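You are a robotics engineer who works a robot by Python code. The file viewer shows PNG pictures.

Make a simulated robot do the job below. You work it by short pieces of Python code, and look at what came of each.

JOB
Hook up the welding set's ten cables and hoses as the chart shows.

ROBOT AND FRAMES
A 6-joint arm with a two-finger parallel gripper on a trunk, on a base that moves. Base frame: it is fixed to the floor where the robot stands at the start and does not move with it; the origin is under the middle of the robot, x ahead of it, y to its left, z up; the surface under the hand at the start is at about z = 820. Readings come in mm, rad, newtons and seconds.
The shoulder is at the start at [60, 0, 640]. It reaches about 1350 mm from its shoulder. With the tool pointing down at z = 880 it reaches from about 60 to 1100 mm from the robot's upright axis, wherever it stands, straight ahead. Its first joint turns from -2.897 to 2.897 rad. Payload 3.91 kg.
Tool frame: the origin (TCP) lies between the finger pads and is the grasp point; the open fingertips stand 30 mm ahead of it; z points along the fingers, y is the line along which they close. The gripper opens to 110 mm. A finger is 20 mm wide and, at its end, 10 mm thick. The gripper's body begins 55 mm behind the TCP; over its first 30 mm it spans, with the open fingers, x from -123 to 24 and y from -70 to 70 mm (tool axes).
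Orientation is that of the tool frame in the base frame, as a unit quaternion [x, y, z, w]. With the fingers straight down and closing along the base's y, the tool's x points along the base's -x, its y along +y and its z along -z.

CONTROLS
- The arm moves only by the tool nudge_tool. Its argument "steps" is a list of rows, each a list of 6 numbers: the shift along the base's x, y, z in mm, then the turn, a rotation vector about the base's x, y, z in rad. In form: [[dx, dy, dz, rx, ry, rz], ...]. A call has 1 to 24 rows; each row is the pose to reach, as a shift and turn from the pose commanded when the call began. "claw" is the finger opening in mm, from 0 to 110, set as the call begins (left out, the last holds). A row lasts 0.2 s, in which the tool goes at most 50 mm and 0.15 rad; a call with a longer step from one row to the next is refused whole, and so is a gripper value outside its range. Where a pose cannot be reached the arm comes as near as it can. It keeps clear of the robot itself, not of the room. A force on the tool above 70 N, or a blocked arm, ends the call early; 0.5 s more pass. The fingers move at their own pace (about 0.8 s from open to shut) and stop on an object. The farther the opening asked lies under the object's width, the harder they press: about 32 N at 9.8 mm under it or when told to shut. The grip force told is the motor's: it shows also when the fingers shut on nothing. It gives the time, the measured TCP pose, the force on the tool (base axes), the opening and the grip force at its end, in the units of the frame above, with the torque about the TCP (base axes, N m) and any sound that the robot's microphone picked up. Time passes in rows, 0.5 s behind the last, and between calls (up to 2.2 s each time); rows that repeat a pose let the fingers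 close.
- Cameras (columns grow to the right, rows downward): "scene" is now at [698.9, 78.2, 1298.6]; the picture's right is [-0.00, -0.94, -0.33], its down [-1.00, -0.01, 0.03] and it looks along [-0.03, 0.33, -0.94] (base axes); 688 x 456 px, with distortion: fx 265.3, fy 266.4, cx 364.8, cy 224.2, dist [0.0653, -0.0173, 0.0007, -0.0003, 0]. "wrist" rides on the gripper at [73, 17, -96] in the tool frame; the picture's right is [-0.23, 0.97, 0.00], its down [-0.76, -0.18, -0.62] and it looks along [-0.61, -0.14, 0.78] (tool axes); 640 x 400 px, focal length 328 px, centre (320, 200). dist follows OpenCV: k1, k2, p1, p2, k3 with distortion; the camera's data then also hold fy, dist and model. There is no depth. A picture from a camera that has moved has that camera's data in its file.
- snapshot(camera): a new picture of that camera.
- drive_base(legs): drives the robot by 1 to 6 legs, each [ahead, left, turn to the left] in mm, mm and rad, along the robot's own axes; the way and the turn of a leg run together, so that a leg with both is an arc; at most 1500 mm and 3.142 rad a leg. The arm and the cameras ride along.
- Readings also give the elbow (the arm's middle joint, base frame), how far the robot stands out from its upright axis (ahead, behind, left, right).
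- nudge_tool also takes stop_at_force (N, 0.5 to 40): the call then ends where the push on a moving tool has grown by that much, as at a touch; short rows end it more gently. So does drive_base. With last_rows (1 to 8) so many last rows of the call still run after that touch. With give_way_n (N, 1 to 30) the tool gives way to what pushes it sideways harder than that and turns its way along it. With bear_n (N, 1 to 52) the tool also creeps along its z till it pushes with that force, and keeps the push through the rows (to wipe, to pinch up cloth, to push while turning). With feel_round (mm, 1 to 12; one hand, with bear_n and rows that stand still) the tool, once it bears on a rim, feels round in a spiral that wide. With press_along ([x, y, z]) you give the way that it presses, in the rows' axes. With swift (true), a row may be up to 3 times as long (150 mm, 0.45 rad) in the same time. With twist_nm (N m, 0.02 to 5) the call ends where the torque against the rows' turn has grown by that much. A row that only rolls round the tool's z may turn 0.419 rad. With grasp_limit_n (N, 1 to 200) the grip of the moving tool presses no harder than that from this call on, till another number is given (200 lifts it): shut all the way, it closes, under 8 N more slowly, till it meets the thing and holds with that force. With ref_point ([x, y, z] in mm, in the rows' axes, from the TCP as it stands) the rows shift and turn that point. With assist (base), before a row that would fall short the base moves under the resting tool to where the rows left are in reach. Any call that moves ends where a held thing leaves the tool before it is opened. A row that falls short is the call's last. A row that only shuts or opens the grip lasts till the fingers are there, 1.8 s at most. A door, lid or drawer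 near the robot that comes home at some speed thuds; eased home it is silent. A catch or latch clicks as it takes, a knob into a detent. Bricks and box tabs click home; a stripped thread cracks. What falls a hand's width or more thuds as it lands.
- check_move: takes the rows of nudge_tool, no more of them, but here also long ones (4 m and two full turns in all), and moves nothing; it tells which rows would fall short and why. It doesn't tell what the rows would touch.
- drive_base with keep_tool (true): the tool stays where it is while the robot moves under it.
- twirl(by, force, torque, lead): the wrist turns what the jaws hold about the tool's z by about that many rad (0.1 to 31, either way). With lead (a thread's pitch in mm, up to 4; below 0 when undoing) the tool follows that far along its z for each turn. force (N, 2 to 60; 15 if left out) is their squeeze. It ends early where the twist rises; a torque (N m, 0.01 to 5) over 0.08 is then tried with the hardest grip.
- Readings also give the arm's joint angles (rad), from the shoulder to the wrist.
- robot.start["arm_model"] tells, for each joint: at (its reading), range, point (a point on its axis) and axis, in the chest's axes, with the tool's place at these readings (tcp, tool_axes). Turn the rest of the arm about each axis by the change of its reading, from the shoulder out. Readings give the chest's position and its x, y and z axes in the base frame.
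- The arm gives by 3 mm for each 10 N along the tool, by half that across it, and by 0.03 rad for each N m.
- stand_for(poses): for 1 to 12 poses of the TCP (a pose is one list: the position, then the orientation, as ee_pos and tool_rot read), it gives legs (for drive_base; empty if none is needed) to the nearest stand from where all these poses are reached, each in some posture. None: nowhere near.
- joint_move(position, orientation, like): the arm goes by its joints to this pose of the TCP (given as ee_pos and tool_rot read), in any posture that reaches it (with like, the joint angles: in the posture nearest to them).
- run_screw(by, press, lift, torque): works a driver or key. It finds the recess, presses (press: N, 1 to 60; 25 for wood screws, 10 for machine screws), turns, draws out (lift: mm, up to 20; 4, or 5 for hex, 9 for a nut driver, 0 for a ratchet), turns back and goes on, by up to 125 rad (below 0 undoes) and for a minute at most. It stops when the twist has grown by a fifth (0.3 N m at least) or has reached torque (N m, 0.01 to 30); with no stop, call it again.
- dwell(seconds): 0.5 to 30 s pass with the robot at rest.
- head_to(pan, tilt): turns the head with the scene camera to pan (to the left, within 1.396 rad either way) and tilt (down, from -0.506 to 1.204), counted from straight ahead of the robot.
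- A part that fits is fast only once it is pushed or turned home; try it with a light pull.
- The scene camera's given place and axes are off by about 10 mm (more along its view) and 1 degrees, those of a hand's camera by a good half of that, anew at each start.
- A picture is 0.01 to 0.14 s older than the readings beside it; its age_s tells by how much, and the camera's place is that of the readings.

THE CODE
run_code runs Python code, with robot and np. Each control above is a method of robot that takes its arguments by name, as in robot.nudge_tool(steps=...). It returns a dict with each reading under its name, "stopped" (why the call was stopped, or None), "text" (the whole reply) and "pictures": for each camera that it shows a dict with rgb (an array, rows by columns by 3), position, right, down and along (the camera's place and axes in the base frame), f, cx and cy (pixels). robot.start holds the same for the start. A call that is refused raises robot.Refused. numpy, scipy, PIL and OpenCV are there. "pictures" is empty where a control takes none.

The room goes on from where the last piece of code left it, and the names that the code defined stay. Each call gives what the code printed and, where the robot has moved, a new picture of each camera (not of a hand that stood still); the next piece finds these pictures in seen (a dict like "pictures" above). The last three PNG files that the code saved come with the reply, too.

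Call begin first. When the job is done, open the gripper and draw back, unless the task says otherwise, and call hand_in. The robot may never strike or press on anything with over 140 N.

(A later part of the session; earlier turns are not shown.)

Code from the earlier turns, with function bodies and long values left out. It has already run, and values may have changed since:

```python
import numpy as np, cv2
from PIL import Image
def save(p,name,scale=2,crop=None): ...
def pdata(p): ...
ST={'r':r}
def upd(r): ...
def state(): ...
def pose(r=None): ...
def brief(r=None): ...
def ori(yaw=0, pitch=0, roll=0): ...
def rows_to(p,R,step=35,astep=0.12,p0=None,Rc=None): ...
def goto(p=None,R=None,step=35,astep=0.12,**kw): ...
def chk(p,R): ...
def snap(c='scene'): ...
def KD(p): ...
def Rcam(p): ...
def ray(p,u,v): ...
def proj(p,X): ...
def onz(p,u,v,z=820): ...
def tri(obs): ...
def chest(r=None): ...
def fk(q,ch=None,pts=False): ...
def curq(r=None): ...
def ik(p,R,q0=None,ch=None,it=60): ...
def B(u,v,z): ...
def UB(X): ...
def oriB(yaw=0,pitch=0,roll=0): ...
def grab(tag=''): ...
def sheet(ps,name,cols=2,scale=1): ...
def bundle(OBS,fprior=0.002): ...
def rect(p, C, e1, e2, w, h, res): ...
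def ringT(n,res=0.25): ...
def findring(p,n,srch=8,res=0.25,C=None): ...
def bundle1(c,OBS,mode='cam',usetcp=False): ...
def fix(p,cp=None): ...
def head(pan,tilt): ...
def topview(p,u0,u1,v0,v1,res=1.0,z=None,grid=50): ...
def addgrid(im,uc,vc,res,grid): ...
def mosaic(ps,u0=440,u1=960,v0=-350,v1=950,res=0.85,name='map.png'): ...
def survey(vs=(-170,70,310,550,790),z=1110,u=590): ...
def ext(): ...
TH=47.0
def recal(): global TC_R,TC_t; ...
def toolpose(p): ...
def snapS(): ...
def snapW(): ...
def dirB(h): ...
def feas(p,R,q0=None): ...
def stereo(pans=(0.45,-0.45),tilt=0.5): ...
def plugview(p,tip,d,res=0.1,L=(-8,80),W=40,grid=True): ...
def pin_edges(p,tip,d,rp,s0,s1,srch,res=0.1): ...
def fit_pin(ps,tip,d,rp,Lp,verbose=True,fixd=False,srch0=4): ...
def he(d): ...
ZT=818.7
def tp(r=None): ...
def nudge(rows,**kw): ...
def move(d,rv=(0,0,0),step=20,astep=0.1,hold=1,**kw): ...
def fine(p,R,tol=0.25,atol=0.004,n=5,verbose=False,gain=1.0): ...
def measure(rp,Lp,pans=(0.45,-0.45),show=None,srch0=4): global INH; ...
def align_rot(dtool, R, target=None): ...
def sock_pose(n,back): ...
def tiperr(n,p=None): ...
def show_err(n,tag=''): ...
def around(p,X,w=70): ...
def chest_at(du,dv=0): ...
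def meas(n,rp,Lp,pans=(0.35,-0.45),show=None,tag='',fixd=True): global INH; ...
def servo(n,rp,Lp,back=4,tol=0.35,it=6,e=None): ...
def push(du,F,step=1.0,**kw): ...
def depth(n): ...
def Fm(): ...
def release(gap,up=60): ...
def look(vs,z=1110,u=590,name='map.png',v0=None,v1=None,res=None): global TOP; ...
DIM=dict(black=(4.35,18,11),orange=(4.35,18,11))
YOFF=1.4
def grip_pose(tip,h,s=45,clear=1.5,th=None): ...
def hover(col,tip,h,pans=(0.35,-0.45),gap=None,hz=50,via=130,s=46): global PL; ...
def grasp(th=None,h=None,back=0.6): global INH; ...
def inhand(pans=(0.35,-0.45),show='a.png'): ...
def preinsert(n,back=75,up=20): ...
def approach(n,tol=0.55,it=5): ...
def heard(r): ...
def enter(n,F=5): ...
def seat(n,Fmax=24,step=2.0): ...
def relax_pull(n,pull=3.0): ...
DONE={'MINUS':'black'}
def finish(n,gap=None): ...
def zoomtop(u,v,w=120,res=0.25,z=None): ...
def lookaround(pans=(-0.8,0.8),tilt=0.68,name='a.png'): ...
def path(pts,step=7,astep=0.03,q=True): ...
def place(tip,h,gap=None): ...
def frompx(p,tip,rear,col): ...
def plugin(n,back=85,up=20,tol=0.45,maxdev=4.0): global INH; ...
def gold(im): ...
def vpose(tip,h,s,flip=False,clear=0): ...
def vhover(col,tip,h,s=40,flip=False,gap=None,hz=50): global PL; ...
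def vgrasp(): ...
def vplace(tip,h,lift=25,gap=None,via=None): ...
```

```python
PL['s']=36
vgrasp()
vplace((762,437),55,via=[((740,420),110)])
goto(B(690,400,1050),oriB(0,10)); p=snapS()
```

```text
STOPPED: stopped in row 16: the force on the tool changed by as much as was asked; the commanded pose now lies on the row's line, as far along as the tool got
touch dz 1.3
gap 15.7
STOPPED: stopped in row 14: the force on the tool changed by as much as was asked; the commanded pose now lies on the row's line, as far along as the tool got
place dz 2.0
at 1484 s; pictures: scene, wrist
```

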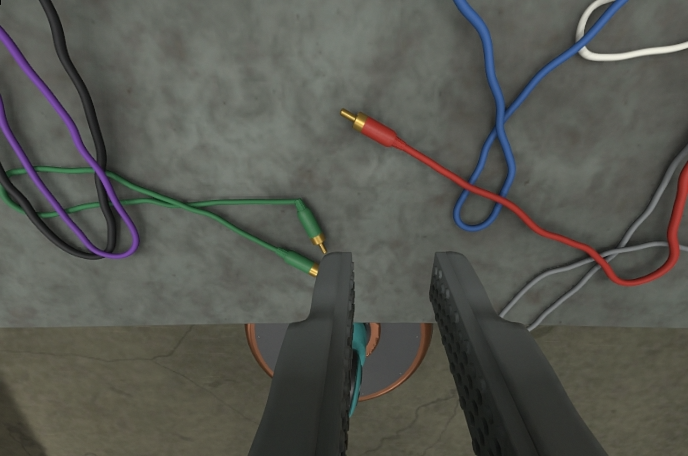

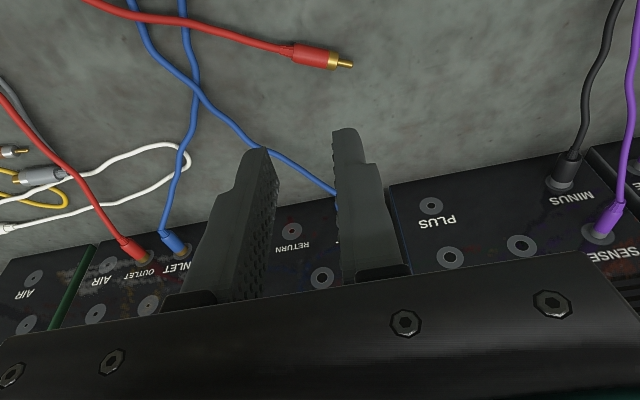

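```python
def pick(col,t,h,s=None,gap=None,pans=(0.35,-0.45),via=110,hz=45,side=0,dh=7):
    s=s or DIM[col][1]+28
    hover(col,t,h,pans=pans,s=s,via=via,hz=hz,gap=gap)
    tb=UB(PL['tip']); h2=he(PL['d'])[0]
    if np.linalg.norm(tb[:2]-t)>4.5 or abs(tb[2]-ZT-DIM[col][2])>2.5 or abs((h2-h+180)%360-180)>dh: raise RuntimeError('plug not where expected')
    hh=h+((h2-h+180)%360-180)*0.5
    PL['tip']=PL['tip']+dirB(hh+90)*side
    grasp(h=hh)
    if abs(ST['r']['finger_gap']-(2*DIM[col][2]-1.5))>2: raise RuntimeError('odd grip')
t,h=frompx(seen['scene'],(341,110.5),(405,149),'red')
pick('red',t,h)
move([0,0,30],step=6); move(B(0,-20,55),step=8)
plugin('RETURN',back=55,up=30,tol=0.6)
```

```text
tip [757.8 435.  827.2] heading 60.7 len 72.4
feasible True [ 0.51 -0.02  2.15  0.9   1.19 -1.98] True [ 0.51 -0.09  2.    0.85  1.33 -1.81]
pin tip [757.89 435.58 826.47] head 62.5 elev -2.1 res 0.04 w [6.62, 6.7, 6.67] n [18, 18, 19]
STOPPED: stopped in row 15: the force on the tool changed by as much as was asked; the commanded pose now lies on the row's line, as far along as the tool got
touch dz 1.7 lateral -0.2 F [0.5, -0.3, 1.6]
gap 15.5 gf 31.9 F [-1.0, -0.1, -0.5]
expected in hand [-24.1   1.4  59. ] [-0.682  0.     0.731]
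feasible True [ 0.37 -0.07  2.11  0.7   0.41 -0.91]
pos [765.5, 446.7, 921.4] rot [-0.072, 0.914, 0.03, 0.397] F [0.2, 0.2, -1.2] M [-0.03, -0.04, 0.02] gap 15.5 gf 32.0 stop None q [0.372, -0.099, 0.0, 2.072, 0.616, 0.459, -0.819] {}
pin tip [884.96 320.84 899.53] head -0.1 elev -2.3 res 0.03 w [6.73, 6.74, 6.69] n [15, 16, 16]
in hand [-23.22   0.98  58.3 ] [-0.654  0.     0.756]
dir dev 2.1
 RETURN tip-sock [-13.05  -0.23   1.23] ang 0.1 0.2 inhand [-23.7   0.3  58.4] F [ 0.3 -1.  -0.4]
 RETURN tip-sock [-4.49  0.36 -0.62] ang 0.0 0.2 inhand [-23.4   0.8  58.1] F [-0.7  0.6 -0.2]
 RETURN tip-sock [-4.38  0.32 -0.76] ang 0.1 0.2 inhand [-23.4   0.2  58.3] F [-0.5  0.5 -0.8]
 RETURN tip-sock [-3.07  0.25  0.26] ang -0.0 0.2 inhand [-23.8   0.9  58.5] F [-0.7  0.7 -1.2]
STOPPED: stopped in row 7: the force on the tool changed by as much as was asked; the commanded pose now lies on the row's line, as far along as the tool got
enter: depth [ 0.8 -0.5  1.3] F [-0.7  0.4 -0.6] []
NOT ENTERED
at 1537 s; pictures: scene, wrist, a.png
```

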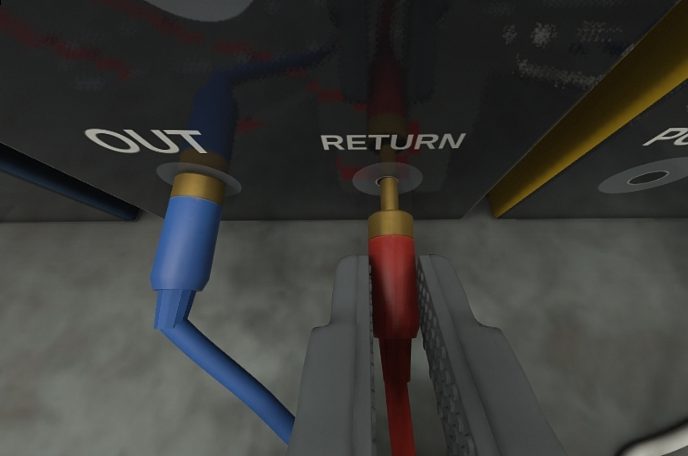

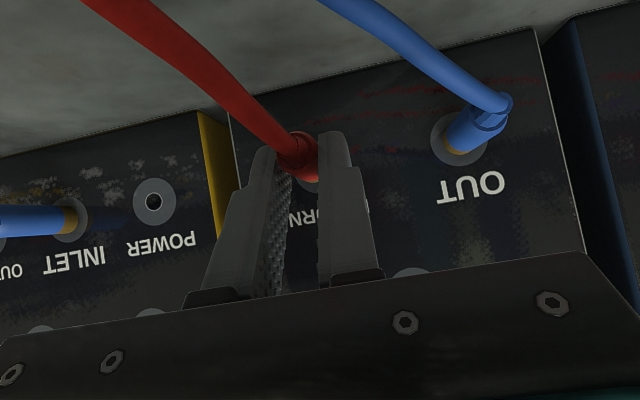

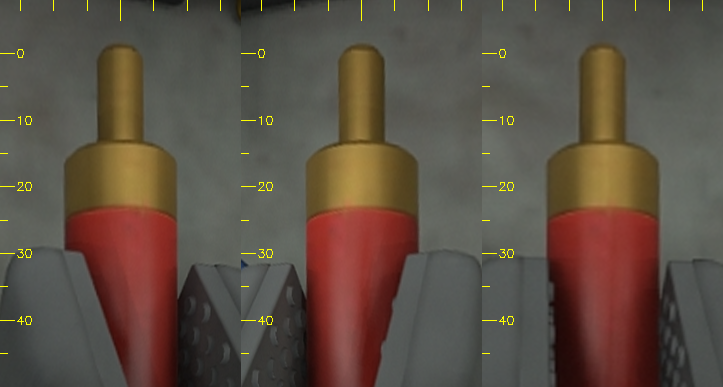

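```python
def finish(n,gap=None,tries=5):
    for k in range(tries):
        d=depth(n)
        if d[0]>-1.5 and d[0]<2.5 and np.hypot(d[1],d[2])>0.4:
            move(B(-0.3,-0.8*d[1],-0.8*d[2]),hold=1)
        d=enter(n)
        if d[0]>=2.5: break
    else: print('NOT ENTERED'); return False
    ok,dp=seat(n)
    if not ok: print('NO SNAP'); return False
    d0,d1=relax_pull(n)
    if d0-d1>0.8: print('PULLED OUT'); return False
    release(gap or 2*DIM[PL['col']][2]+9); DONE[n]=PL['col']; print('done',len(DONE),n); return True
if finish('RETURN'): look([330,600,820],v0=80,v1=1000)
```

```text
STOPPED: stopped in row 6: the force on the tool changed by as much as was asked; the commanded pose now lies on the row's line, as far along as the tool got
enter: depth [ 2.7 -0.1  0.3] F [0.4 1.3 0.6] []
seat 3.8/1N 5.2/3N 7.2/3N 9.8/5N 10.6/6N 11.5/9N 12.1/13N 14.8/10N 16.5/11N['heard: snap'] 16.5/20N lat [0.2 0.1] F [-20.1   4.1  -1.6]
pull [ 6.  2. -1.] depth before/after 16.5 16.5
done 8 RETURN
at 1572 s; pictures: scene, wrist, map.png
```

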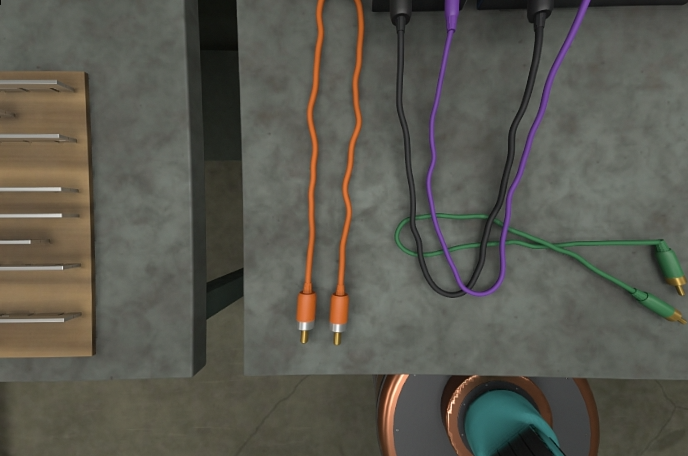

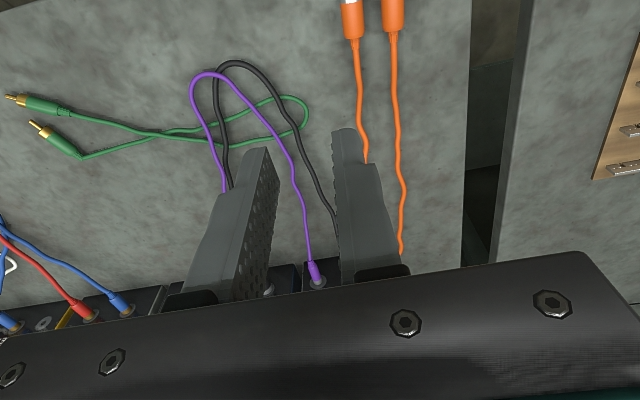

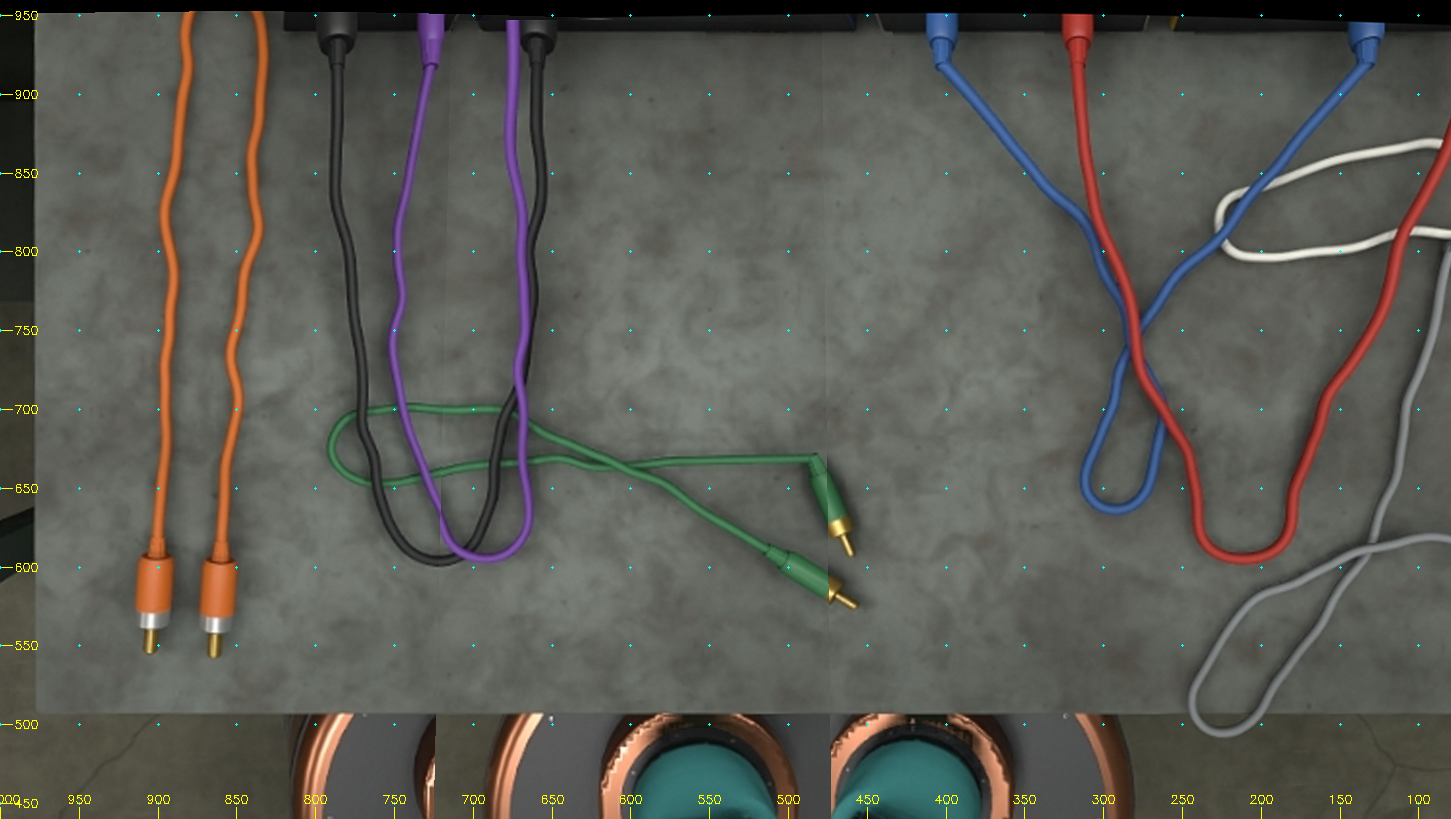

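```python
goto(B(590,880,1080),oriB(90,20))
for t in ((546,906),(544,865)):
    p,R=grip_pose(t,177,46); print(feas(p,R),feas(p+[0,0,45],R),feas(p+[0,0,110],R))
for pt in [(650,890,1000,150,40),(720,880,1120,90,35),(740,870,1230,45,30),(680,860,1400,30,42),(620,850,1560,30,58),(600,830,1680,30,72),(600,800,1720,30,78),(750,600,1720,10,80),(820,530,1700,0,82)]:
    print(pt,feas(B(*pt[:3]),oriB(*pt[3:])))
```

```text
(True, array([-0.602,  0.233,  1.833,  0.478,  1.755, -2.557])) (True, array([-0.602,  0.205,  1.782,  0.486,  1.824, -2.519])) (True, array([-0.602,  0.176,  1.697,  0.503,  1.925, -2.463]))
(True, array([-0.553,  0.195,  1.884,  0.446,  1.762, -2.602])) (True, array([-0.553,  0.166,  1.832,  0.454,  1.834, -2.566])) (True, array([-0.553,  0.136,  1.748,  0.471,  1.938, -2.512]))
(650, 890, 1000, 150, 40) (True, array([-0.505,  0.105,  1.676,  0.597,  1.731, -2.118]))
(720, 880, 1120, 90, 35) (True, array([-0.45 , -0.013,  1.571,  0.559,  1.325, -1.177]))
(740, 870, 1230, 45, 30) (True, array([-0.548, -0.019,  1.353,  0.118,  1.297, -0.228]))
(680, 860, 1400, 30, 42) (True, array([-0.658, -0.049,  1.088, -0.098,  1.376,  0.128]))
(620, 850, 1560, 30, 58) (True, array([-0.75 , -0.007,  0.748, -0.203,  1.404,  0.162]))
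(600, 830, 1680, 30, 72) (False, array([-0.763,  0.193,  0.201, -0.236,  1.502,  0.096]))
(600, 800, 1720, 30, 78) (False, array([-0.696,  0.277, -0.027, -0.176,  1.534,  0.045]))
(750, 600, 1720, 10, 80) (False, array([-0.163,  0.338, -0.051,  0.001,  1.459,  0.   ]))
(820, 530, 1700, 0, 82) (False, array([-0.054,  0.358,  0.026, -0.064,  1.328,  0.025]))
at 1575 s; pictures: scene, wrist
```

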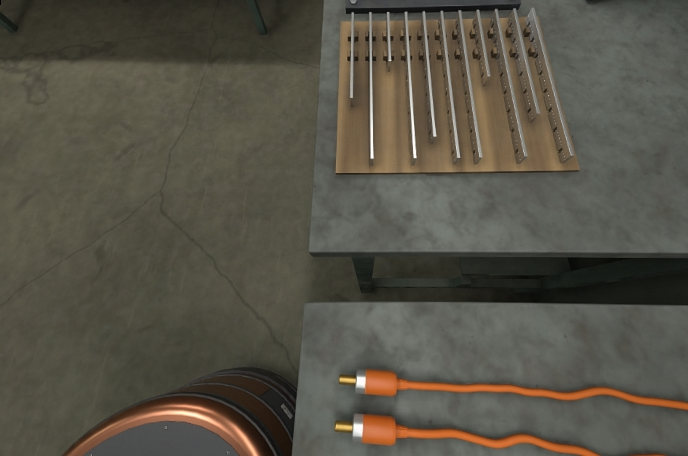

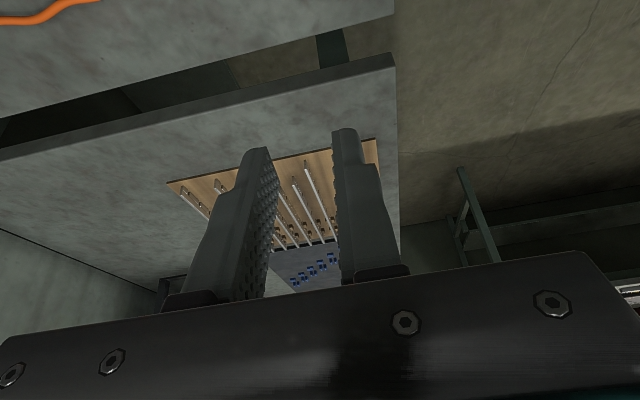

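```python
q=None
for pt in [(720,850,1560,32,70),(700,800,1650,28,88),(720,700,1720,20,100),(800,560,1720,5,105),(840,520,1680,0,100)]:
    ok,q=feas(B(*pt[:3]),oriB(*pt[3:]),q); print(pt,ok,q)
goto(B(600,900,990),oriB(170,40))
pick('orange',np.array([546,906]),177,s=46,gap=31,via=90,side=-1.0)
move([0,0,30],step=6)
path([(680,895,1000,150,40),(770,890,1120,90,35),(820,880,1220,45,30)],step=7)
P=lookaround((-0.7,0.7),0.65)
```

```text
(720, 850, 1560, 32, 70) True [-0.586  0.019  0.827 -0.041  1.075  0.034]
(700, 800, 1650, 28, 88) True [-0.546 -0.028  0.805 -0.092  0.831  0.066]
(720, 700, 1720, 20, 100) True [-0.356 -0.003  0.697 -0.027  0.704  0.018]
(800, 560, 1720, 5, 105) True [-0.088  0.049  0.689 -0.021  0.572  0.015]
(840, 520, 1680, 0, 100) True [-0.029  0.061  0.739 -0.07   0.598  0.051]
feasible True [-0.6   0.23  1.83  0.48  1.75 -2.56] True [-0.6   0.18  1.73  0.5   1.89 -2.48]
pin tip [548.9  903.68 829.92] head 176.1 elev 0.2 res 0.03 w [8.61, 8.65, 8.47] n [23, 23, 22]
STOPPED: stopped in row 15: the force on the tool changed by as much as was asked; the commanded pose now lies on the row's line, as far along as the tool got
touch dz 1.5 lateral -0.5 F [0.7, -1.0, 2.3]
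gap 20.8 gf 32.4 F [0.1, 1.0, 0.1]
expected in hand [-28.1   1.4  58. ] [-0.682  0.     0.731]
(680, 895, 1000, 150, 40) F [-0.5 -0.  -1.3] gap 20.8 []
(770, 890, 1120, 90, 35) F [ 0.5 -0.9 -0.2] gap 20.8 []
(820, 880, 1220, 45, 30) F [ 0.3 -0.  -1.4] gap 20.8 []
at 1622 s; pictures: scene, wrist, a.png
```

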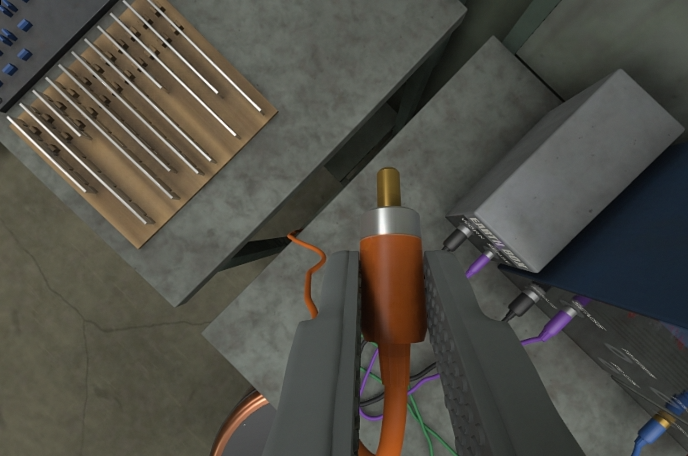

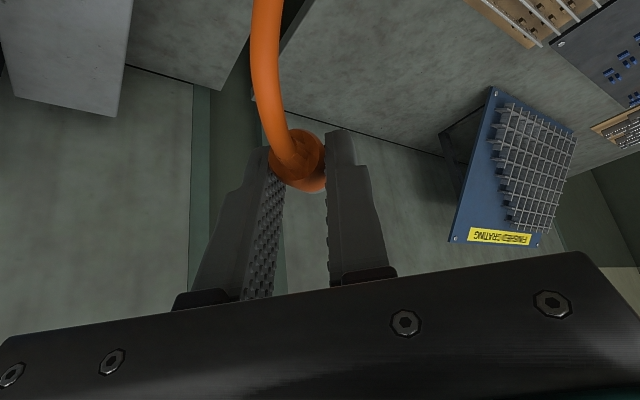

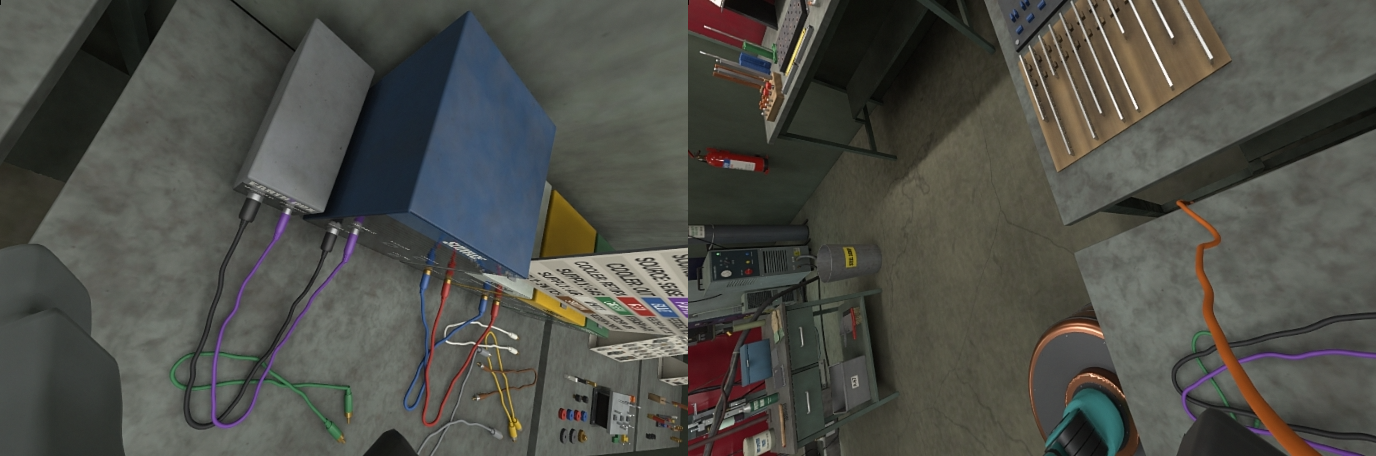

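```python
im,_=topview(P[1],480,950,820,1200,0.5,z=ZT); Image.fromarray(im).save('a.png')
save(P[1],'b.png',6,(460,160,570,270)); print(UB(fix(P[1])['position']))
```

```text
[ 782.089  926.977 1308.802]
at 1622 s; pictures: a.png, b.png
```

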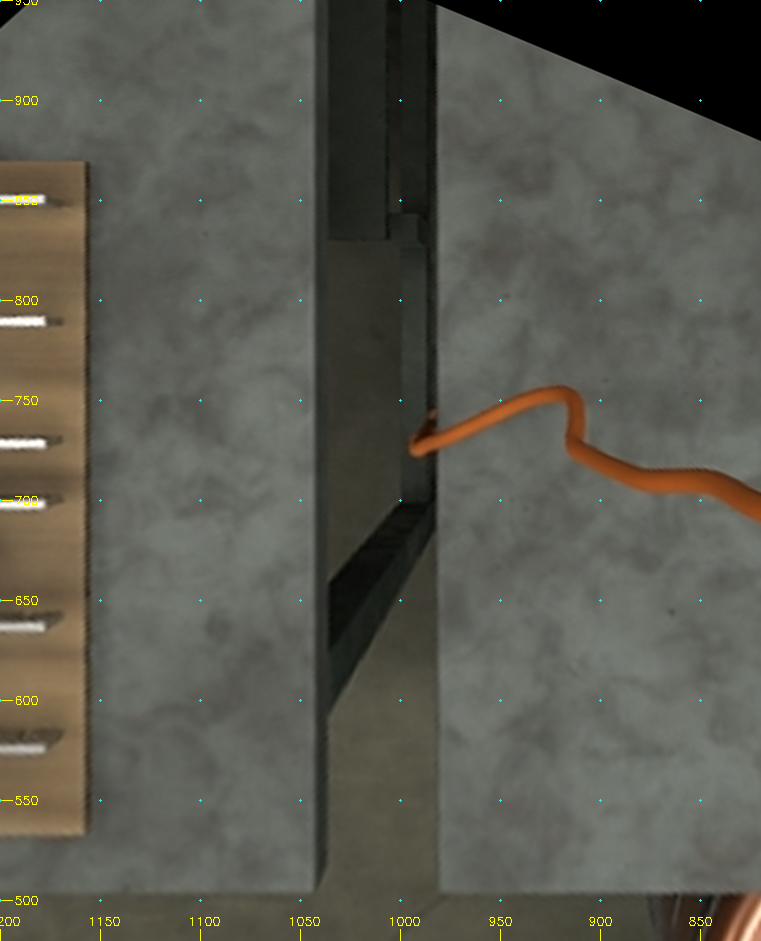

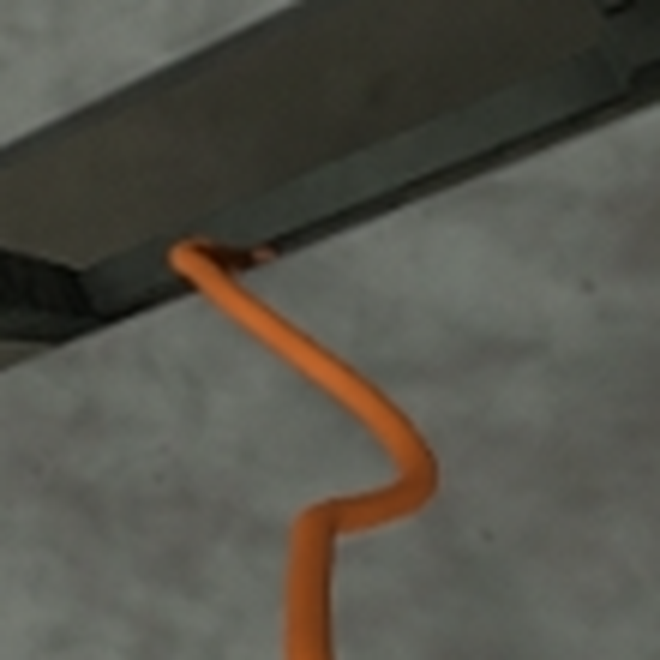

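```python
r=upd(robot.drive_base(legs=[[0,280,0]],keep_tool=True)); print(r['robot x, y, heading'],r['stopped'])
path([(810,1000,1260,15,30),(800,1020,1340,10,33)],step=5)
head(0.6,0.5); P=[snapS()]
for pt in [(790,1020,1420,10,40),(780,1020,1490,10,48)]:
    path([pt],step=4); P.append(snapS())
sheet([topview(p,550,900,850,1150,0.65,z=ZT)[0] for p in P],'a.png',3,1)
```

```text
[12.9, 792.1, 0.17] None
(810, 1000, 1260, 15, 30) F [-0.5 -0.  -2.2] gap 20.4 []
(800, 1020, 1340, 10, 33) F [-0.2 -0.2 -1. ] gap 20.4 []
(790, 1020, 1420, 10, 40) F [ 0.4  0.  -1.5] gap 20.4 []
(780, 1020, 1490, 10, 48) F [-0.6 -0.  -1.7] gap 20.4 []
at 1650 s; pictures: scene, wrist, a.png
```

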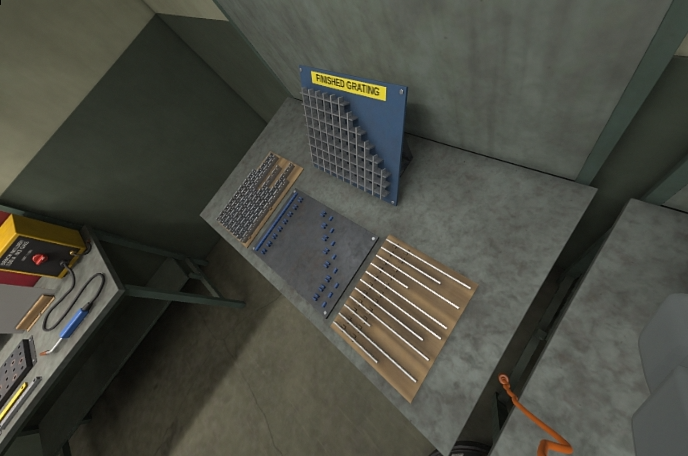

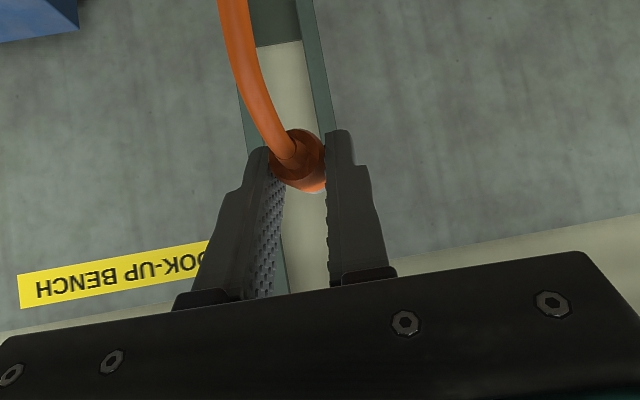

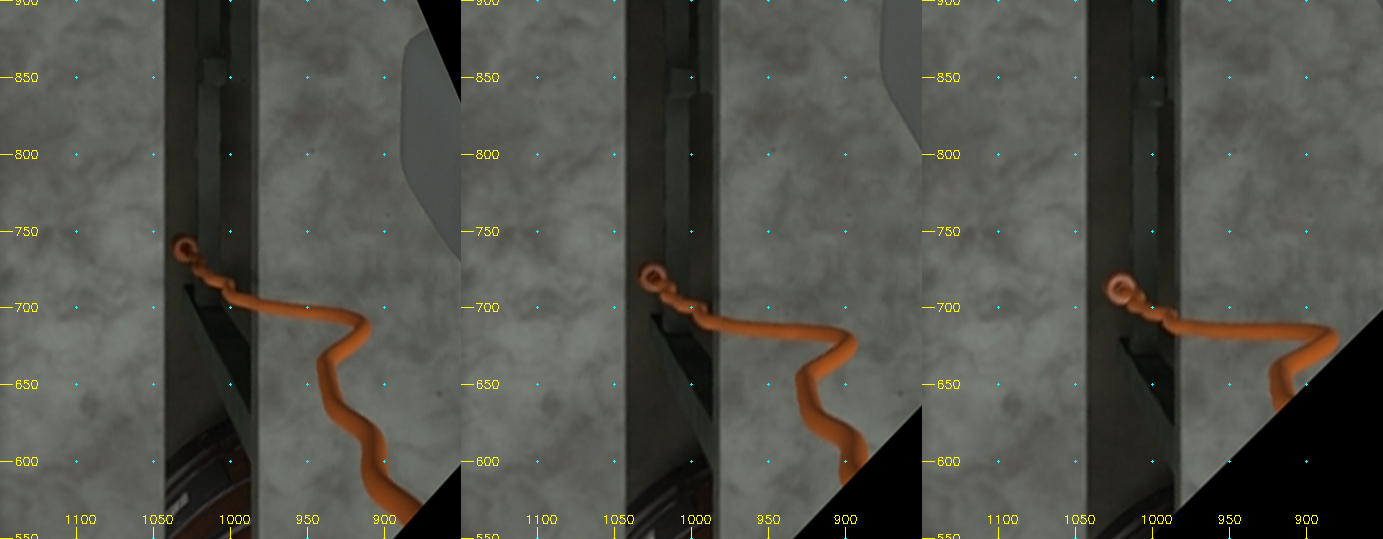

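```python
path([(765,1012,1560,8,62),(745,1010,1620,8,78),(730,1008,1670,8,90),(720,1008,1700,8,98)],step=4,astep=0.03)
print(ST['r']['text'])
path([(730,850,1710,5,100)],step=6)
r=upd(robot.drive_base(legs=[[0,-300,0]],keep_tool=True)); print(r['robot x, y, heading'],r['stopped'])
path([(780,650,1710,0,102),(840,530,1700,0,102)],step=6); robot.dwell(seconds=3); brief()
```

```text
(765, 1012, 1560, 8, 62) F [ 0.7  0.5 -1.8] gap 20.4 []
(745, 1010, 1620, 8, 78) F [-0.2 -0.7 -1. ] gap 20.4 []
(730, 1008, 1670, 8, 90) F [-0.5 -0.2 -1.8] gap 20.4 []
(720, 1008, 1700, 8, 98) F [-0.2 -0.4 -2.9] gap 20.4 []
clock: 1663.6
ee_pos: [553.6, 1107.8, 1698.8]
tool_rot: [-0.096, 0.647, 0.112, 0.748]
wrist_force: [-0.1, -0.4, -2.9]
moment: [0.0, -0.02, 0.0]
finger_gap: 20.4
gripper_force: 32.2
joint angles: [-0.538, 0.0, 0.0, 0.731, -0.597, 0.773, 0.389]
elbow: [106.4, 832.2, 1233.6]
joints allow a turn about the tool's z of: [2.618, -3.316]
robot x, y, heading: [12.9, 791.9, 0.17]
stands out: [622.0, 305.0, 305.0, 305.0]
chest position: [71.1, 801.5, 638.9]
chest axes: [[0.9858, 0.1681, -0.0023], [-0.1681, 0.9858, -0.0007], [0.0021, 0.0011, 1.0]]
head pan, tilt: [0.602, 0.501]
(730, 850, 1710, 5, 100) F [-0.2  0.2 -1.4] gap 20.4 []
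[60.1, 499.4, 0.172] None
(780, 650, 1710, 0, 102) F [-0.6  0.1 -0.7] gap 20.4 []
(840, 530, 1700, 0, 102) F [-0.4  0.6 -2. ] gap 20.4 []
pos [745.6, 655.4, 1700.4] rot [-0.049, 0.626, 0.064, 0.776] F [-0.5, 0.5, -2.0] M [0.0, 0.0, 0.0] gap 20.4 gf 31.9 stop None q [-0.089, 0.094, 0.0, 0.653, -0.164, 0.613, 0.119] {}
at 1696 s; pictures: scene, wrist
```

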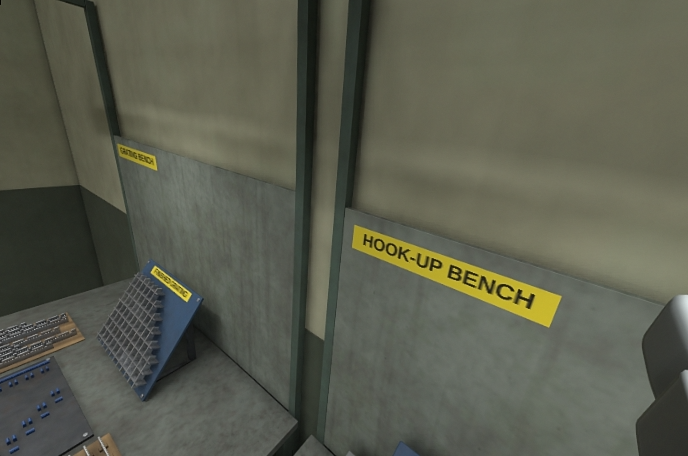

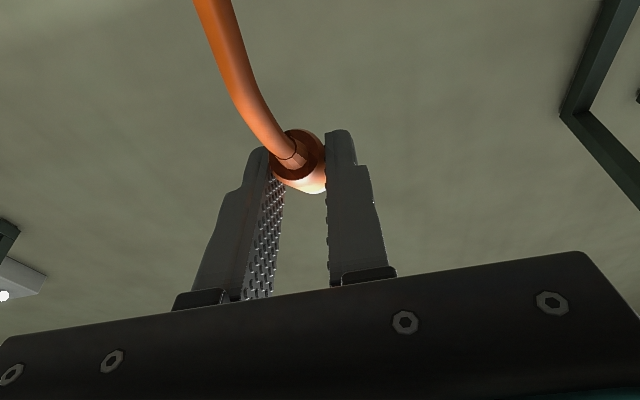

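```python
head(0,0.5)
path([(848,530,1650,0,92),(855,525,1590,0,78),(835,510,1510,0,62),(780,470,1410,0,50),(750,410,1290,0,40)],step=6)
P=lookaround((-0.6,0.7),0.62)
```

```text
(848, 530, 1650, 0, 92) F [-0.3  0.2 -2.6] gap 20.4 []
(855, 525, 1590, 0, 78) F [-0.3 -0.5 -1.6] gap 20.4 []
(835, 510, 1510, 0, 62) F [ 0.2  0.1 -0.5] gap 20.4 []
(780, 470, 1410, 0, 50) F [ 0.5 -0.7 -2.1] gap 20.4 []
(750, 410, 1290, 0, 40) F [ 0.3 -0.7 -0.6] gap 20.4 []
at 1725 s; pictures: scene, wrist, a.png
```

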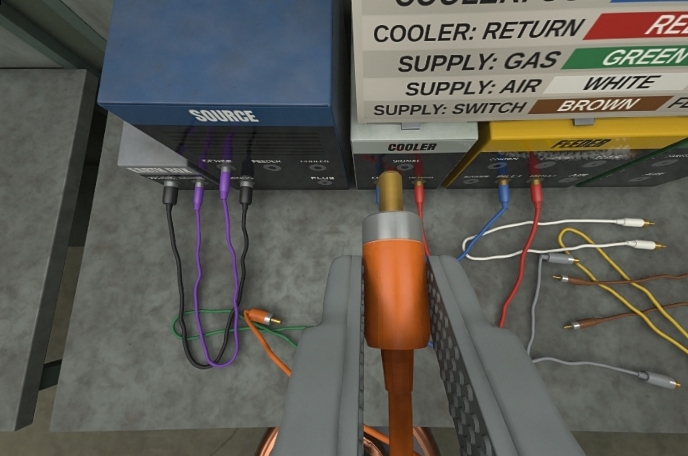

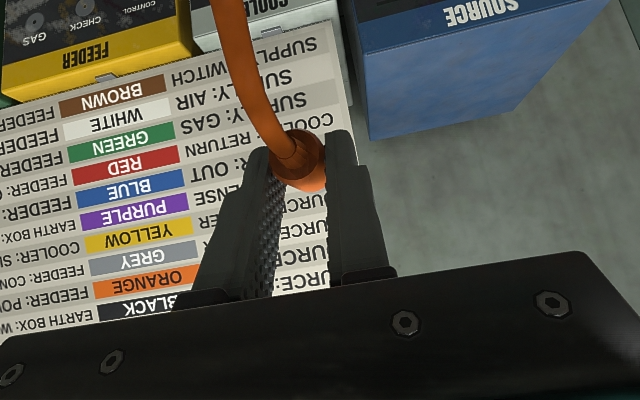

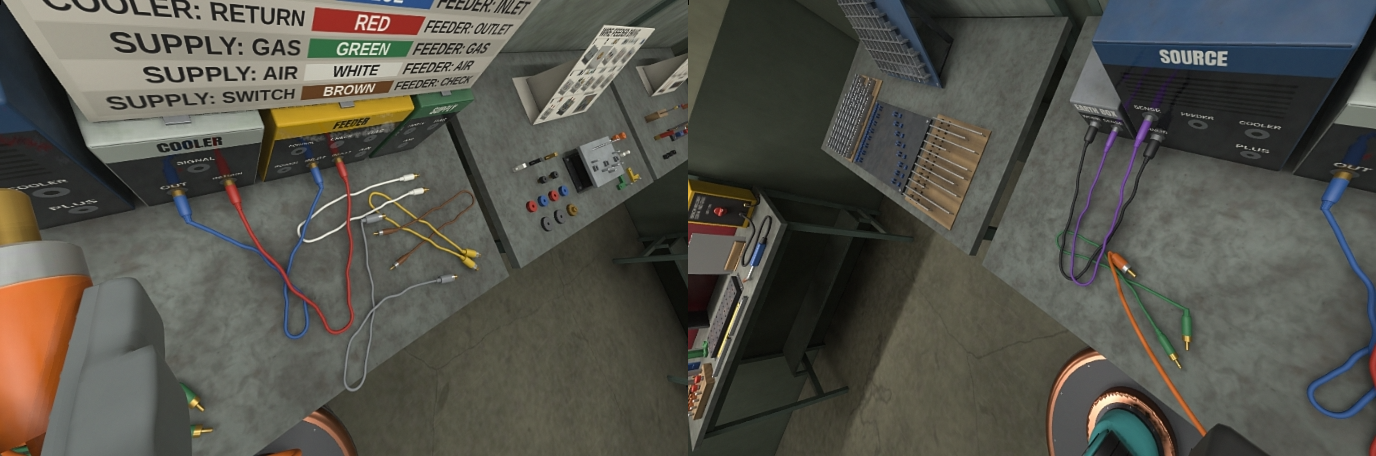

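```python
path([(810,350,1200,0,45),(820,280,1090,0,45),(810,230,1000,0,45)],step=6)
P=lookaround((0.75,0.3),0.55)
```

```text
(810, 350, 1200, 0, 45) F [-0.1 -1.3 -1.2] gap 20.4 []
(820, 280, 1090, 0, 45) F [-0.4  0.8 -1.3] gap 20.4 []
(810, 230, 1000, 0, 45) F [ 0.4 -0.1 -1.1] gap 20.4 []
at 1746 s; pictures: scene, wrist, a.png
```

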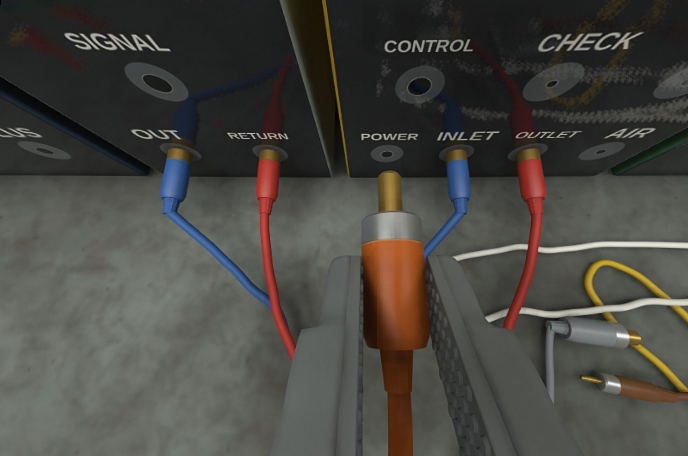

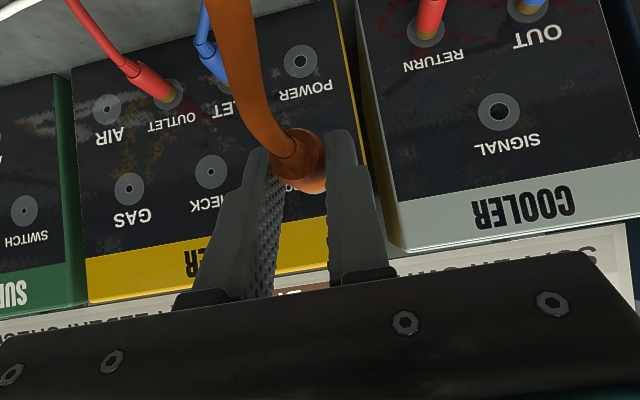

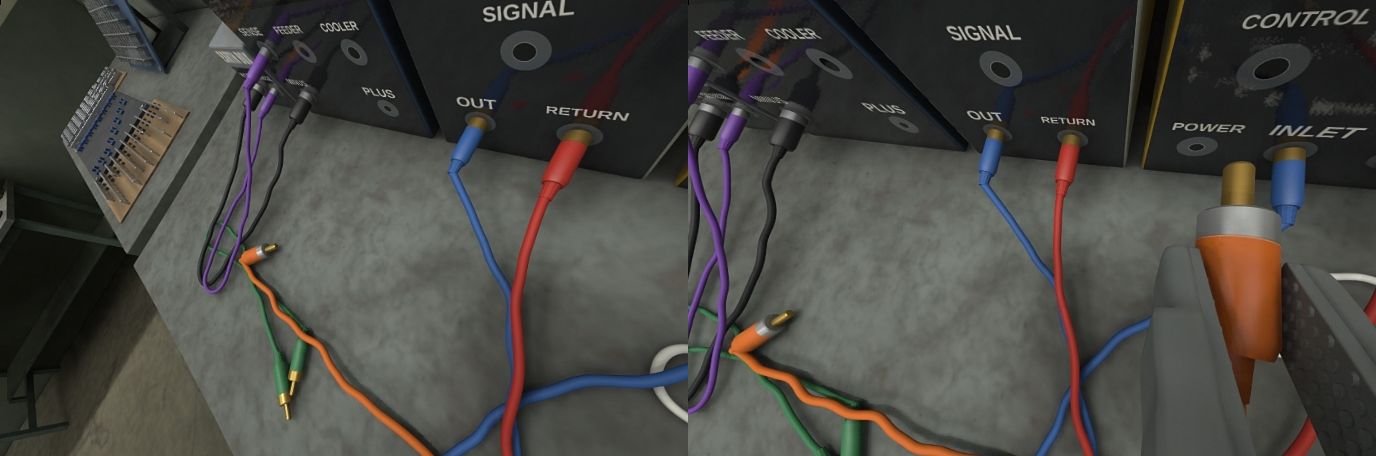

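```python
if plugin('POWER',back=50,up=25,tol=0.6): look([300,600],v0=80,v1=830)
```

```text
feasible True [ 0.51 -0.01  2.05  0.83  0.49 -1.13]
pos [784.4, 347.1, 910.5] rot [-0.071, 0.915, 0.032, 0.395] F [0.2, 0.4, 0.3] M [0.04, 0.11, 0.03] gap 20.4 gf 32.0 stop None q [0.517, -0.03, 0.0, 2.019, 0.77, 0.531, -1.052] {}
pin tip [888.29 219.67 892.52] head 0.0 elev 0.4 res 0.05 w [8.68, 8.71, 8.59] n [21, 21, 21]
in hand [-26.01   1.05  55.17] [-0.689  0.004  0.724]
dir dev 0.6
 POWER tip-sock [-12.73   0.43  -0.64] ang 0.0 -0.0 inhand [-26.4   0.4  55.5] F [ 0.2 -0.3 -0.4]
 POWER tip-sock [-3.36 -0.27  1.21] ang -0.1 -0.0 inhand [-26.2   1.   55.5] F [ 0.2 -0.3 -0.3]
 POWER tip-sock [-2.87  0.66 -1.15] ang -0.1 -0.0 inhand [-25.8   1.3  56.3] F [-0.5 -0.4 -0.1]
 POWER tip-sock [-3.41 -0.28  1.29] ang 0.0 -0.0 inhand [-26.3   0.6  55.5] F [-0.1 -0.2 -0.7]
 POWER tip-sock [-3.61 -1.33 -0.21] ang 0.1 -0.0 inhand [-26.4   0.5  55.7] F [ 0.2  0.2 -0.8]
 POWER tip-sock [-2.91  0.04  0.01] ang 0.0 -0.0 inhand [-26.2   0.5  55.5] F [-0.1 -0.3 -0.3]
enter: depth [4.3 0.1 0.2] F [-1.6 -1.9  1.5] []
seat 7.0/5N 8.1/4N 10.2/3N 11.8/3N 12.9/6N 13.6/12N 15.8/10N 18.3/11N['heard: snap'] 18.3/17N lat [0.2 0.3] F [-17.   -3.    0.3]
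pull [ 4.4 -4.9  2.5] depth before/after 18.3 18.3
done 9 POWER
at 1815 s; pictures: scene, wrist, a.png, map.png
```

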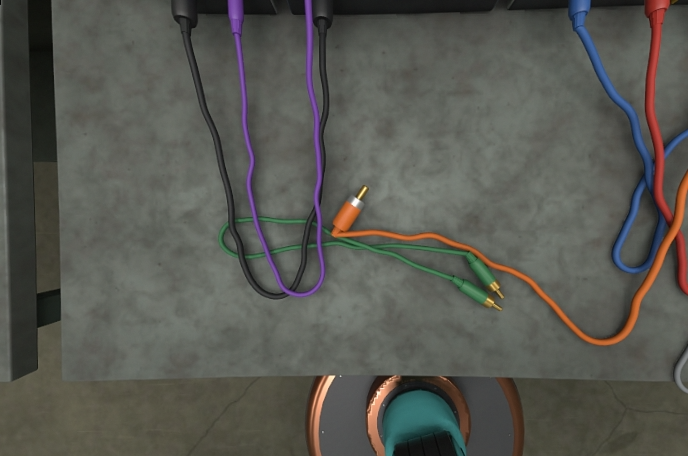

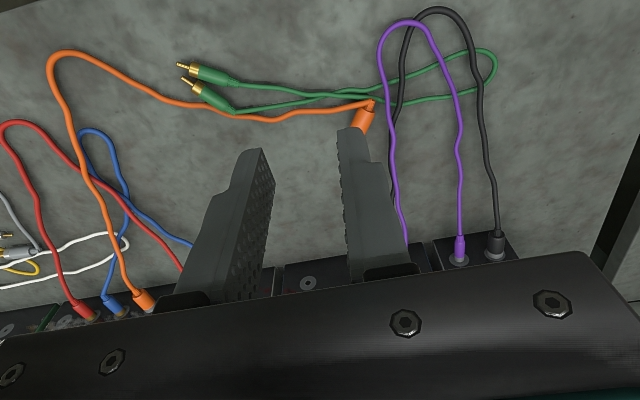

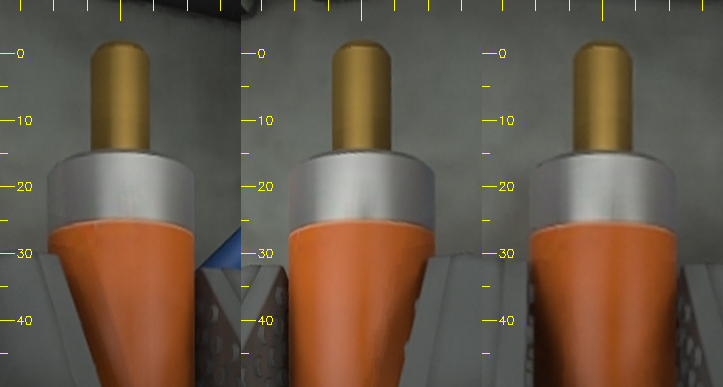

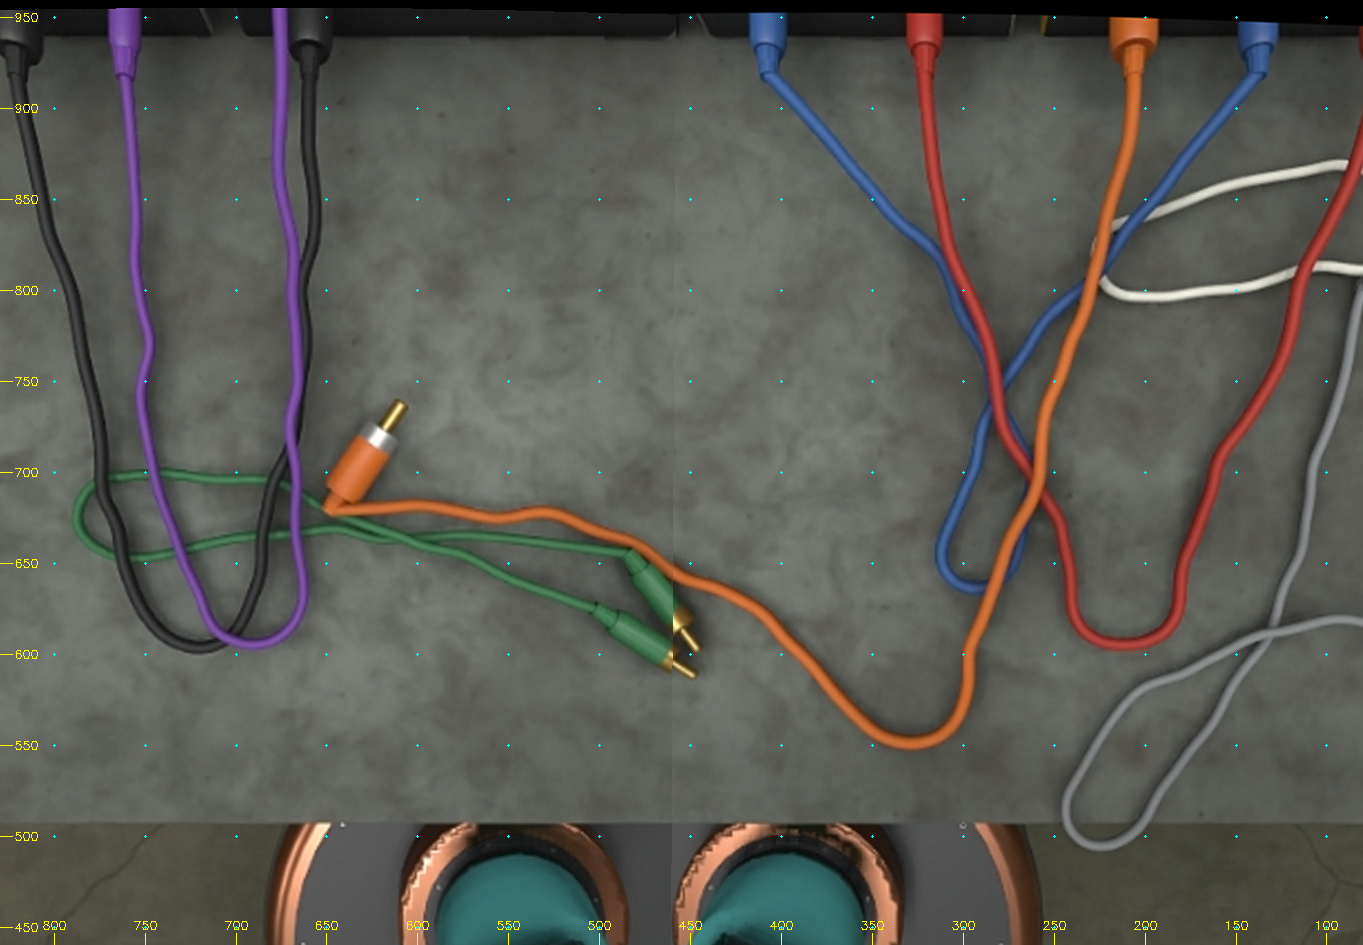

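```python
goto(B(680,640,1020),oriB(-35,TH))
pick('orange',np.array([738,608]),-35,s=42,gap=30,via=0,side=1.5)
move([0,0,30],step=6); move(B(40,-60,40),step=8)
plugin('PLUS',back=60,up=20,tol=0.6)
```

```text
feasible True [-0.57 -0.16  2.28 -0.99  0.94  1.77] True [-0.57 -0.16  2.28 -0.99  0.94  1.77]
pin tip [737.77 608.47 829.75] head -34.1 elev -0.5 res 0.1 w [8.58, 8.65, 8.55] n [22, 23, 24]
STOPPED: stopped in row 14: the force on the tool changed by as much as was asked; the commanded pose now lies on the row's line, as far along as the tool got
touch dz 3.8 lateral -0.8 F [-0.2, 1.0, 2.8]
gap 20.4 gf 32.0 F [0.5, -0.6, 1.8]
expected in hand [-22.1   1.4  54.2] [-0.682  0.     0.731]
feasible True [-0.02 -0.13  2.16 -0.09  0.29  0.12]
pos [736.8, 624.5, 909.4] rot [-0.074, 0.914, 0.033, 0.398] F [-0.5, -0.8, -1.4] M [0.0, 0.02, -0.04] gap 20.4 gf 31.6 stop None q [-0.021, -0.15, 0.0, 2.142, -0.072, 0.328, 0.089] {}
pin tip [880.62 500.86 889.43] head -0.8 elev 0.1 res 0.01 w [8.7, 8.72, 8.6] n [21, 22, 22]
in hand [-21.92  -0.29  54.12] [-0.684 -0.017  0.729]
dir dev 1.0
 PLUS tip-sock [-13.62   0.24  -0.73] ang -0.1 -0.0 inhand [-22.4   0.4  54.5] F [-0.1 -0.2 -0.7]
 PLUS tip-sock [-6.24 -0.47  0.59] ang -0.0 -0.0 inhand [-22.3   0.1  53.3] F [-0.  -0.3 -0.3]
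 PLUS tip-sock [-2.62 -0.07 -0.96] ang -0.0 -0.0 inhand [-22.5   0.3  54.3] F [ 0.2 -0.7 -0.9]
 PLUS tip-sock [-4.06 -0.04 -0.49] ang 0.1 -0.0 inhand [-22.1  -0.2  54.2] F [-0.4  0.1 -1.1]
enter: depth [5.3 0.1 0.2] F [-2.4  2.1  0.6] []
seat 6.2/4N 8.8/2N 10.9/4N 11.9/5N 12.9/9N 13.8/13N 17.1/10N['heard: snap'] 18.0/15N lat [0.1 0.1] F [-15.    0.1  -3.1]
pull [3.3 2.5 0.7] depth before/after 18.0 18.1
done 10 PLUS
at 1884 s; pictures: scene, wrist, a.png
```

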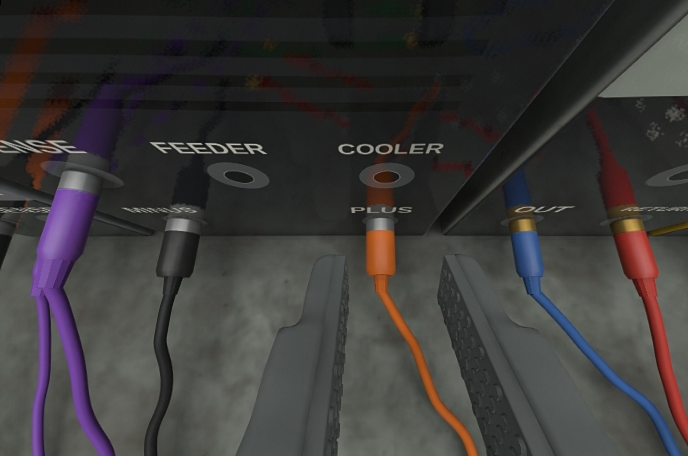

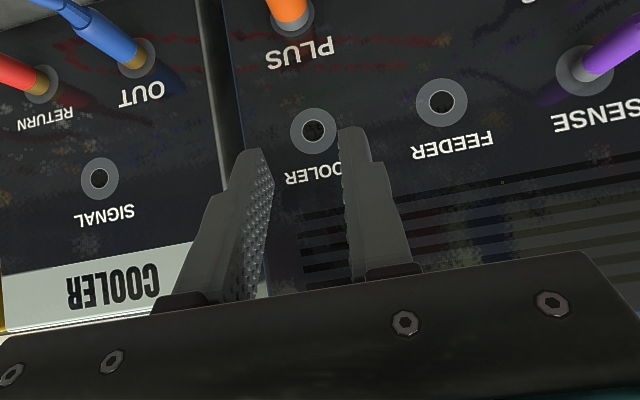

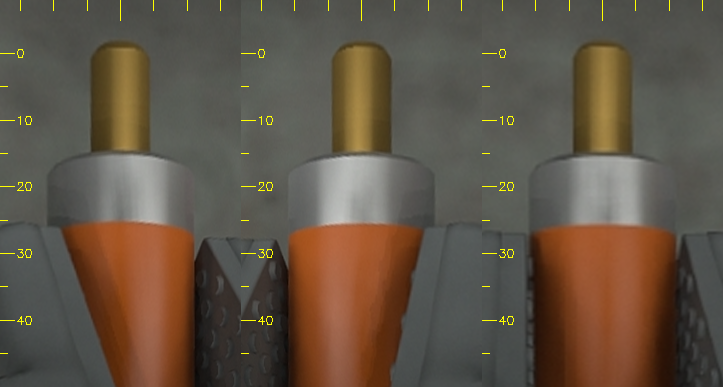

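```python
goto(B(640,450,1110),oriB(0,10))
r=upd(robot.drive_base(legs=[[-50,-250,0]])); print(r['robot x, y, heading'],r['stopped'],UB([*r['robot x, y, heading'][:2],0]))
look([560,320,80,-140],v0=-330,v1=800)
```

```text
[51.9, 252.2, 0.17] None [ 90.914 240.901   0.   ]
at 1900 s; pictures: scene, wrist, map.png
```

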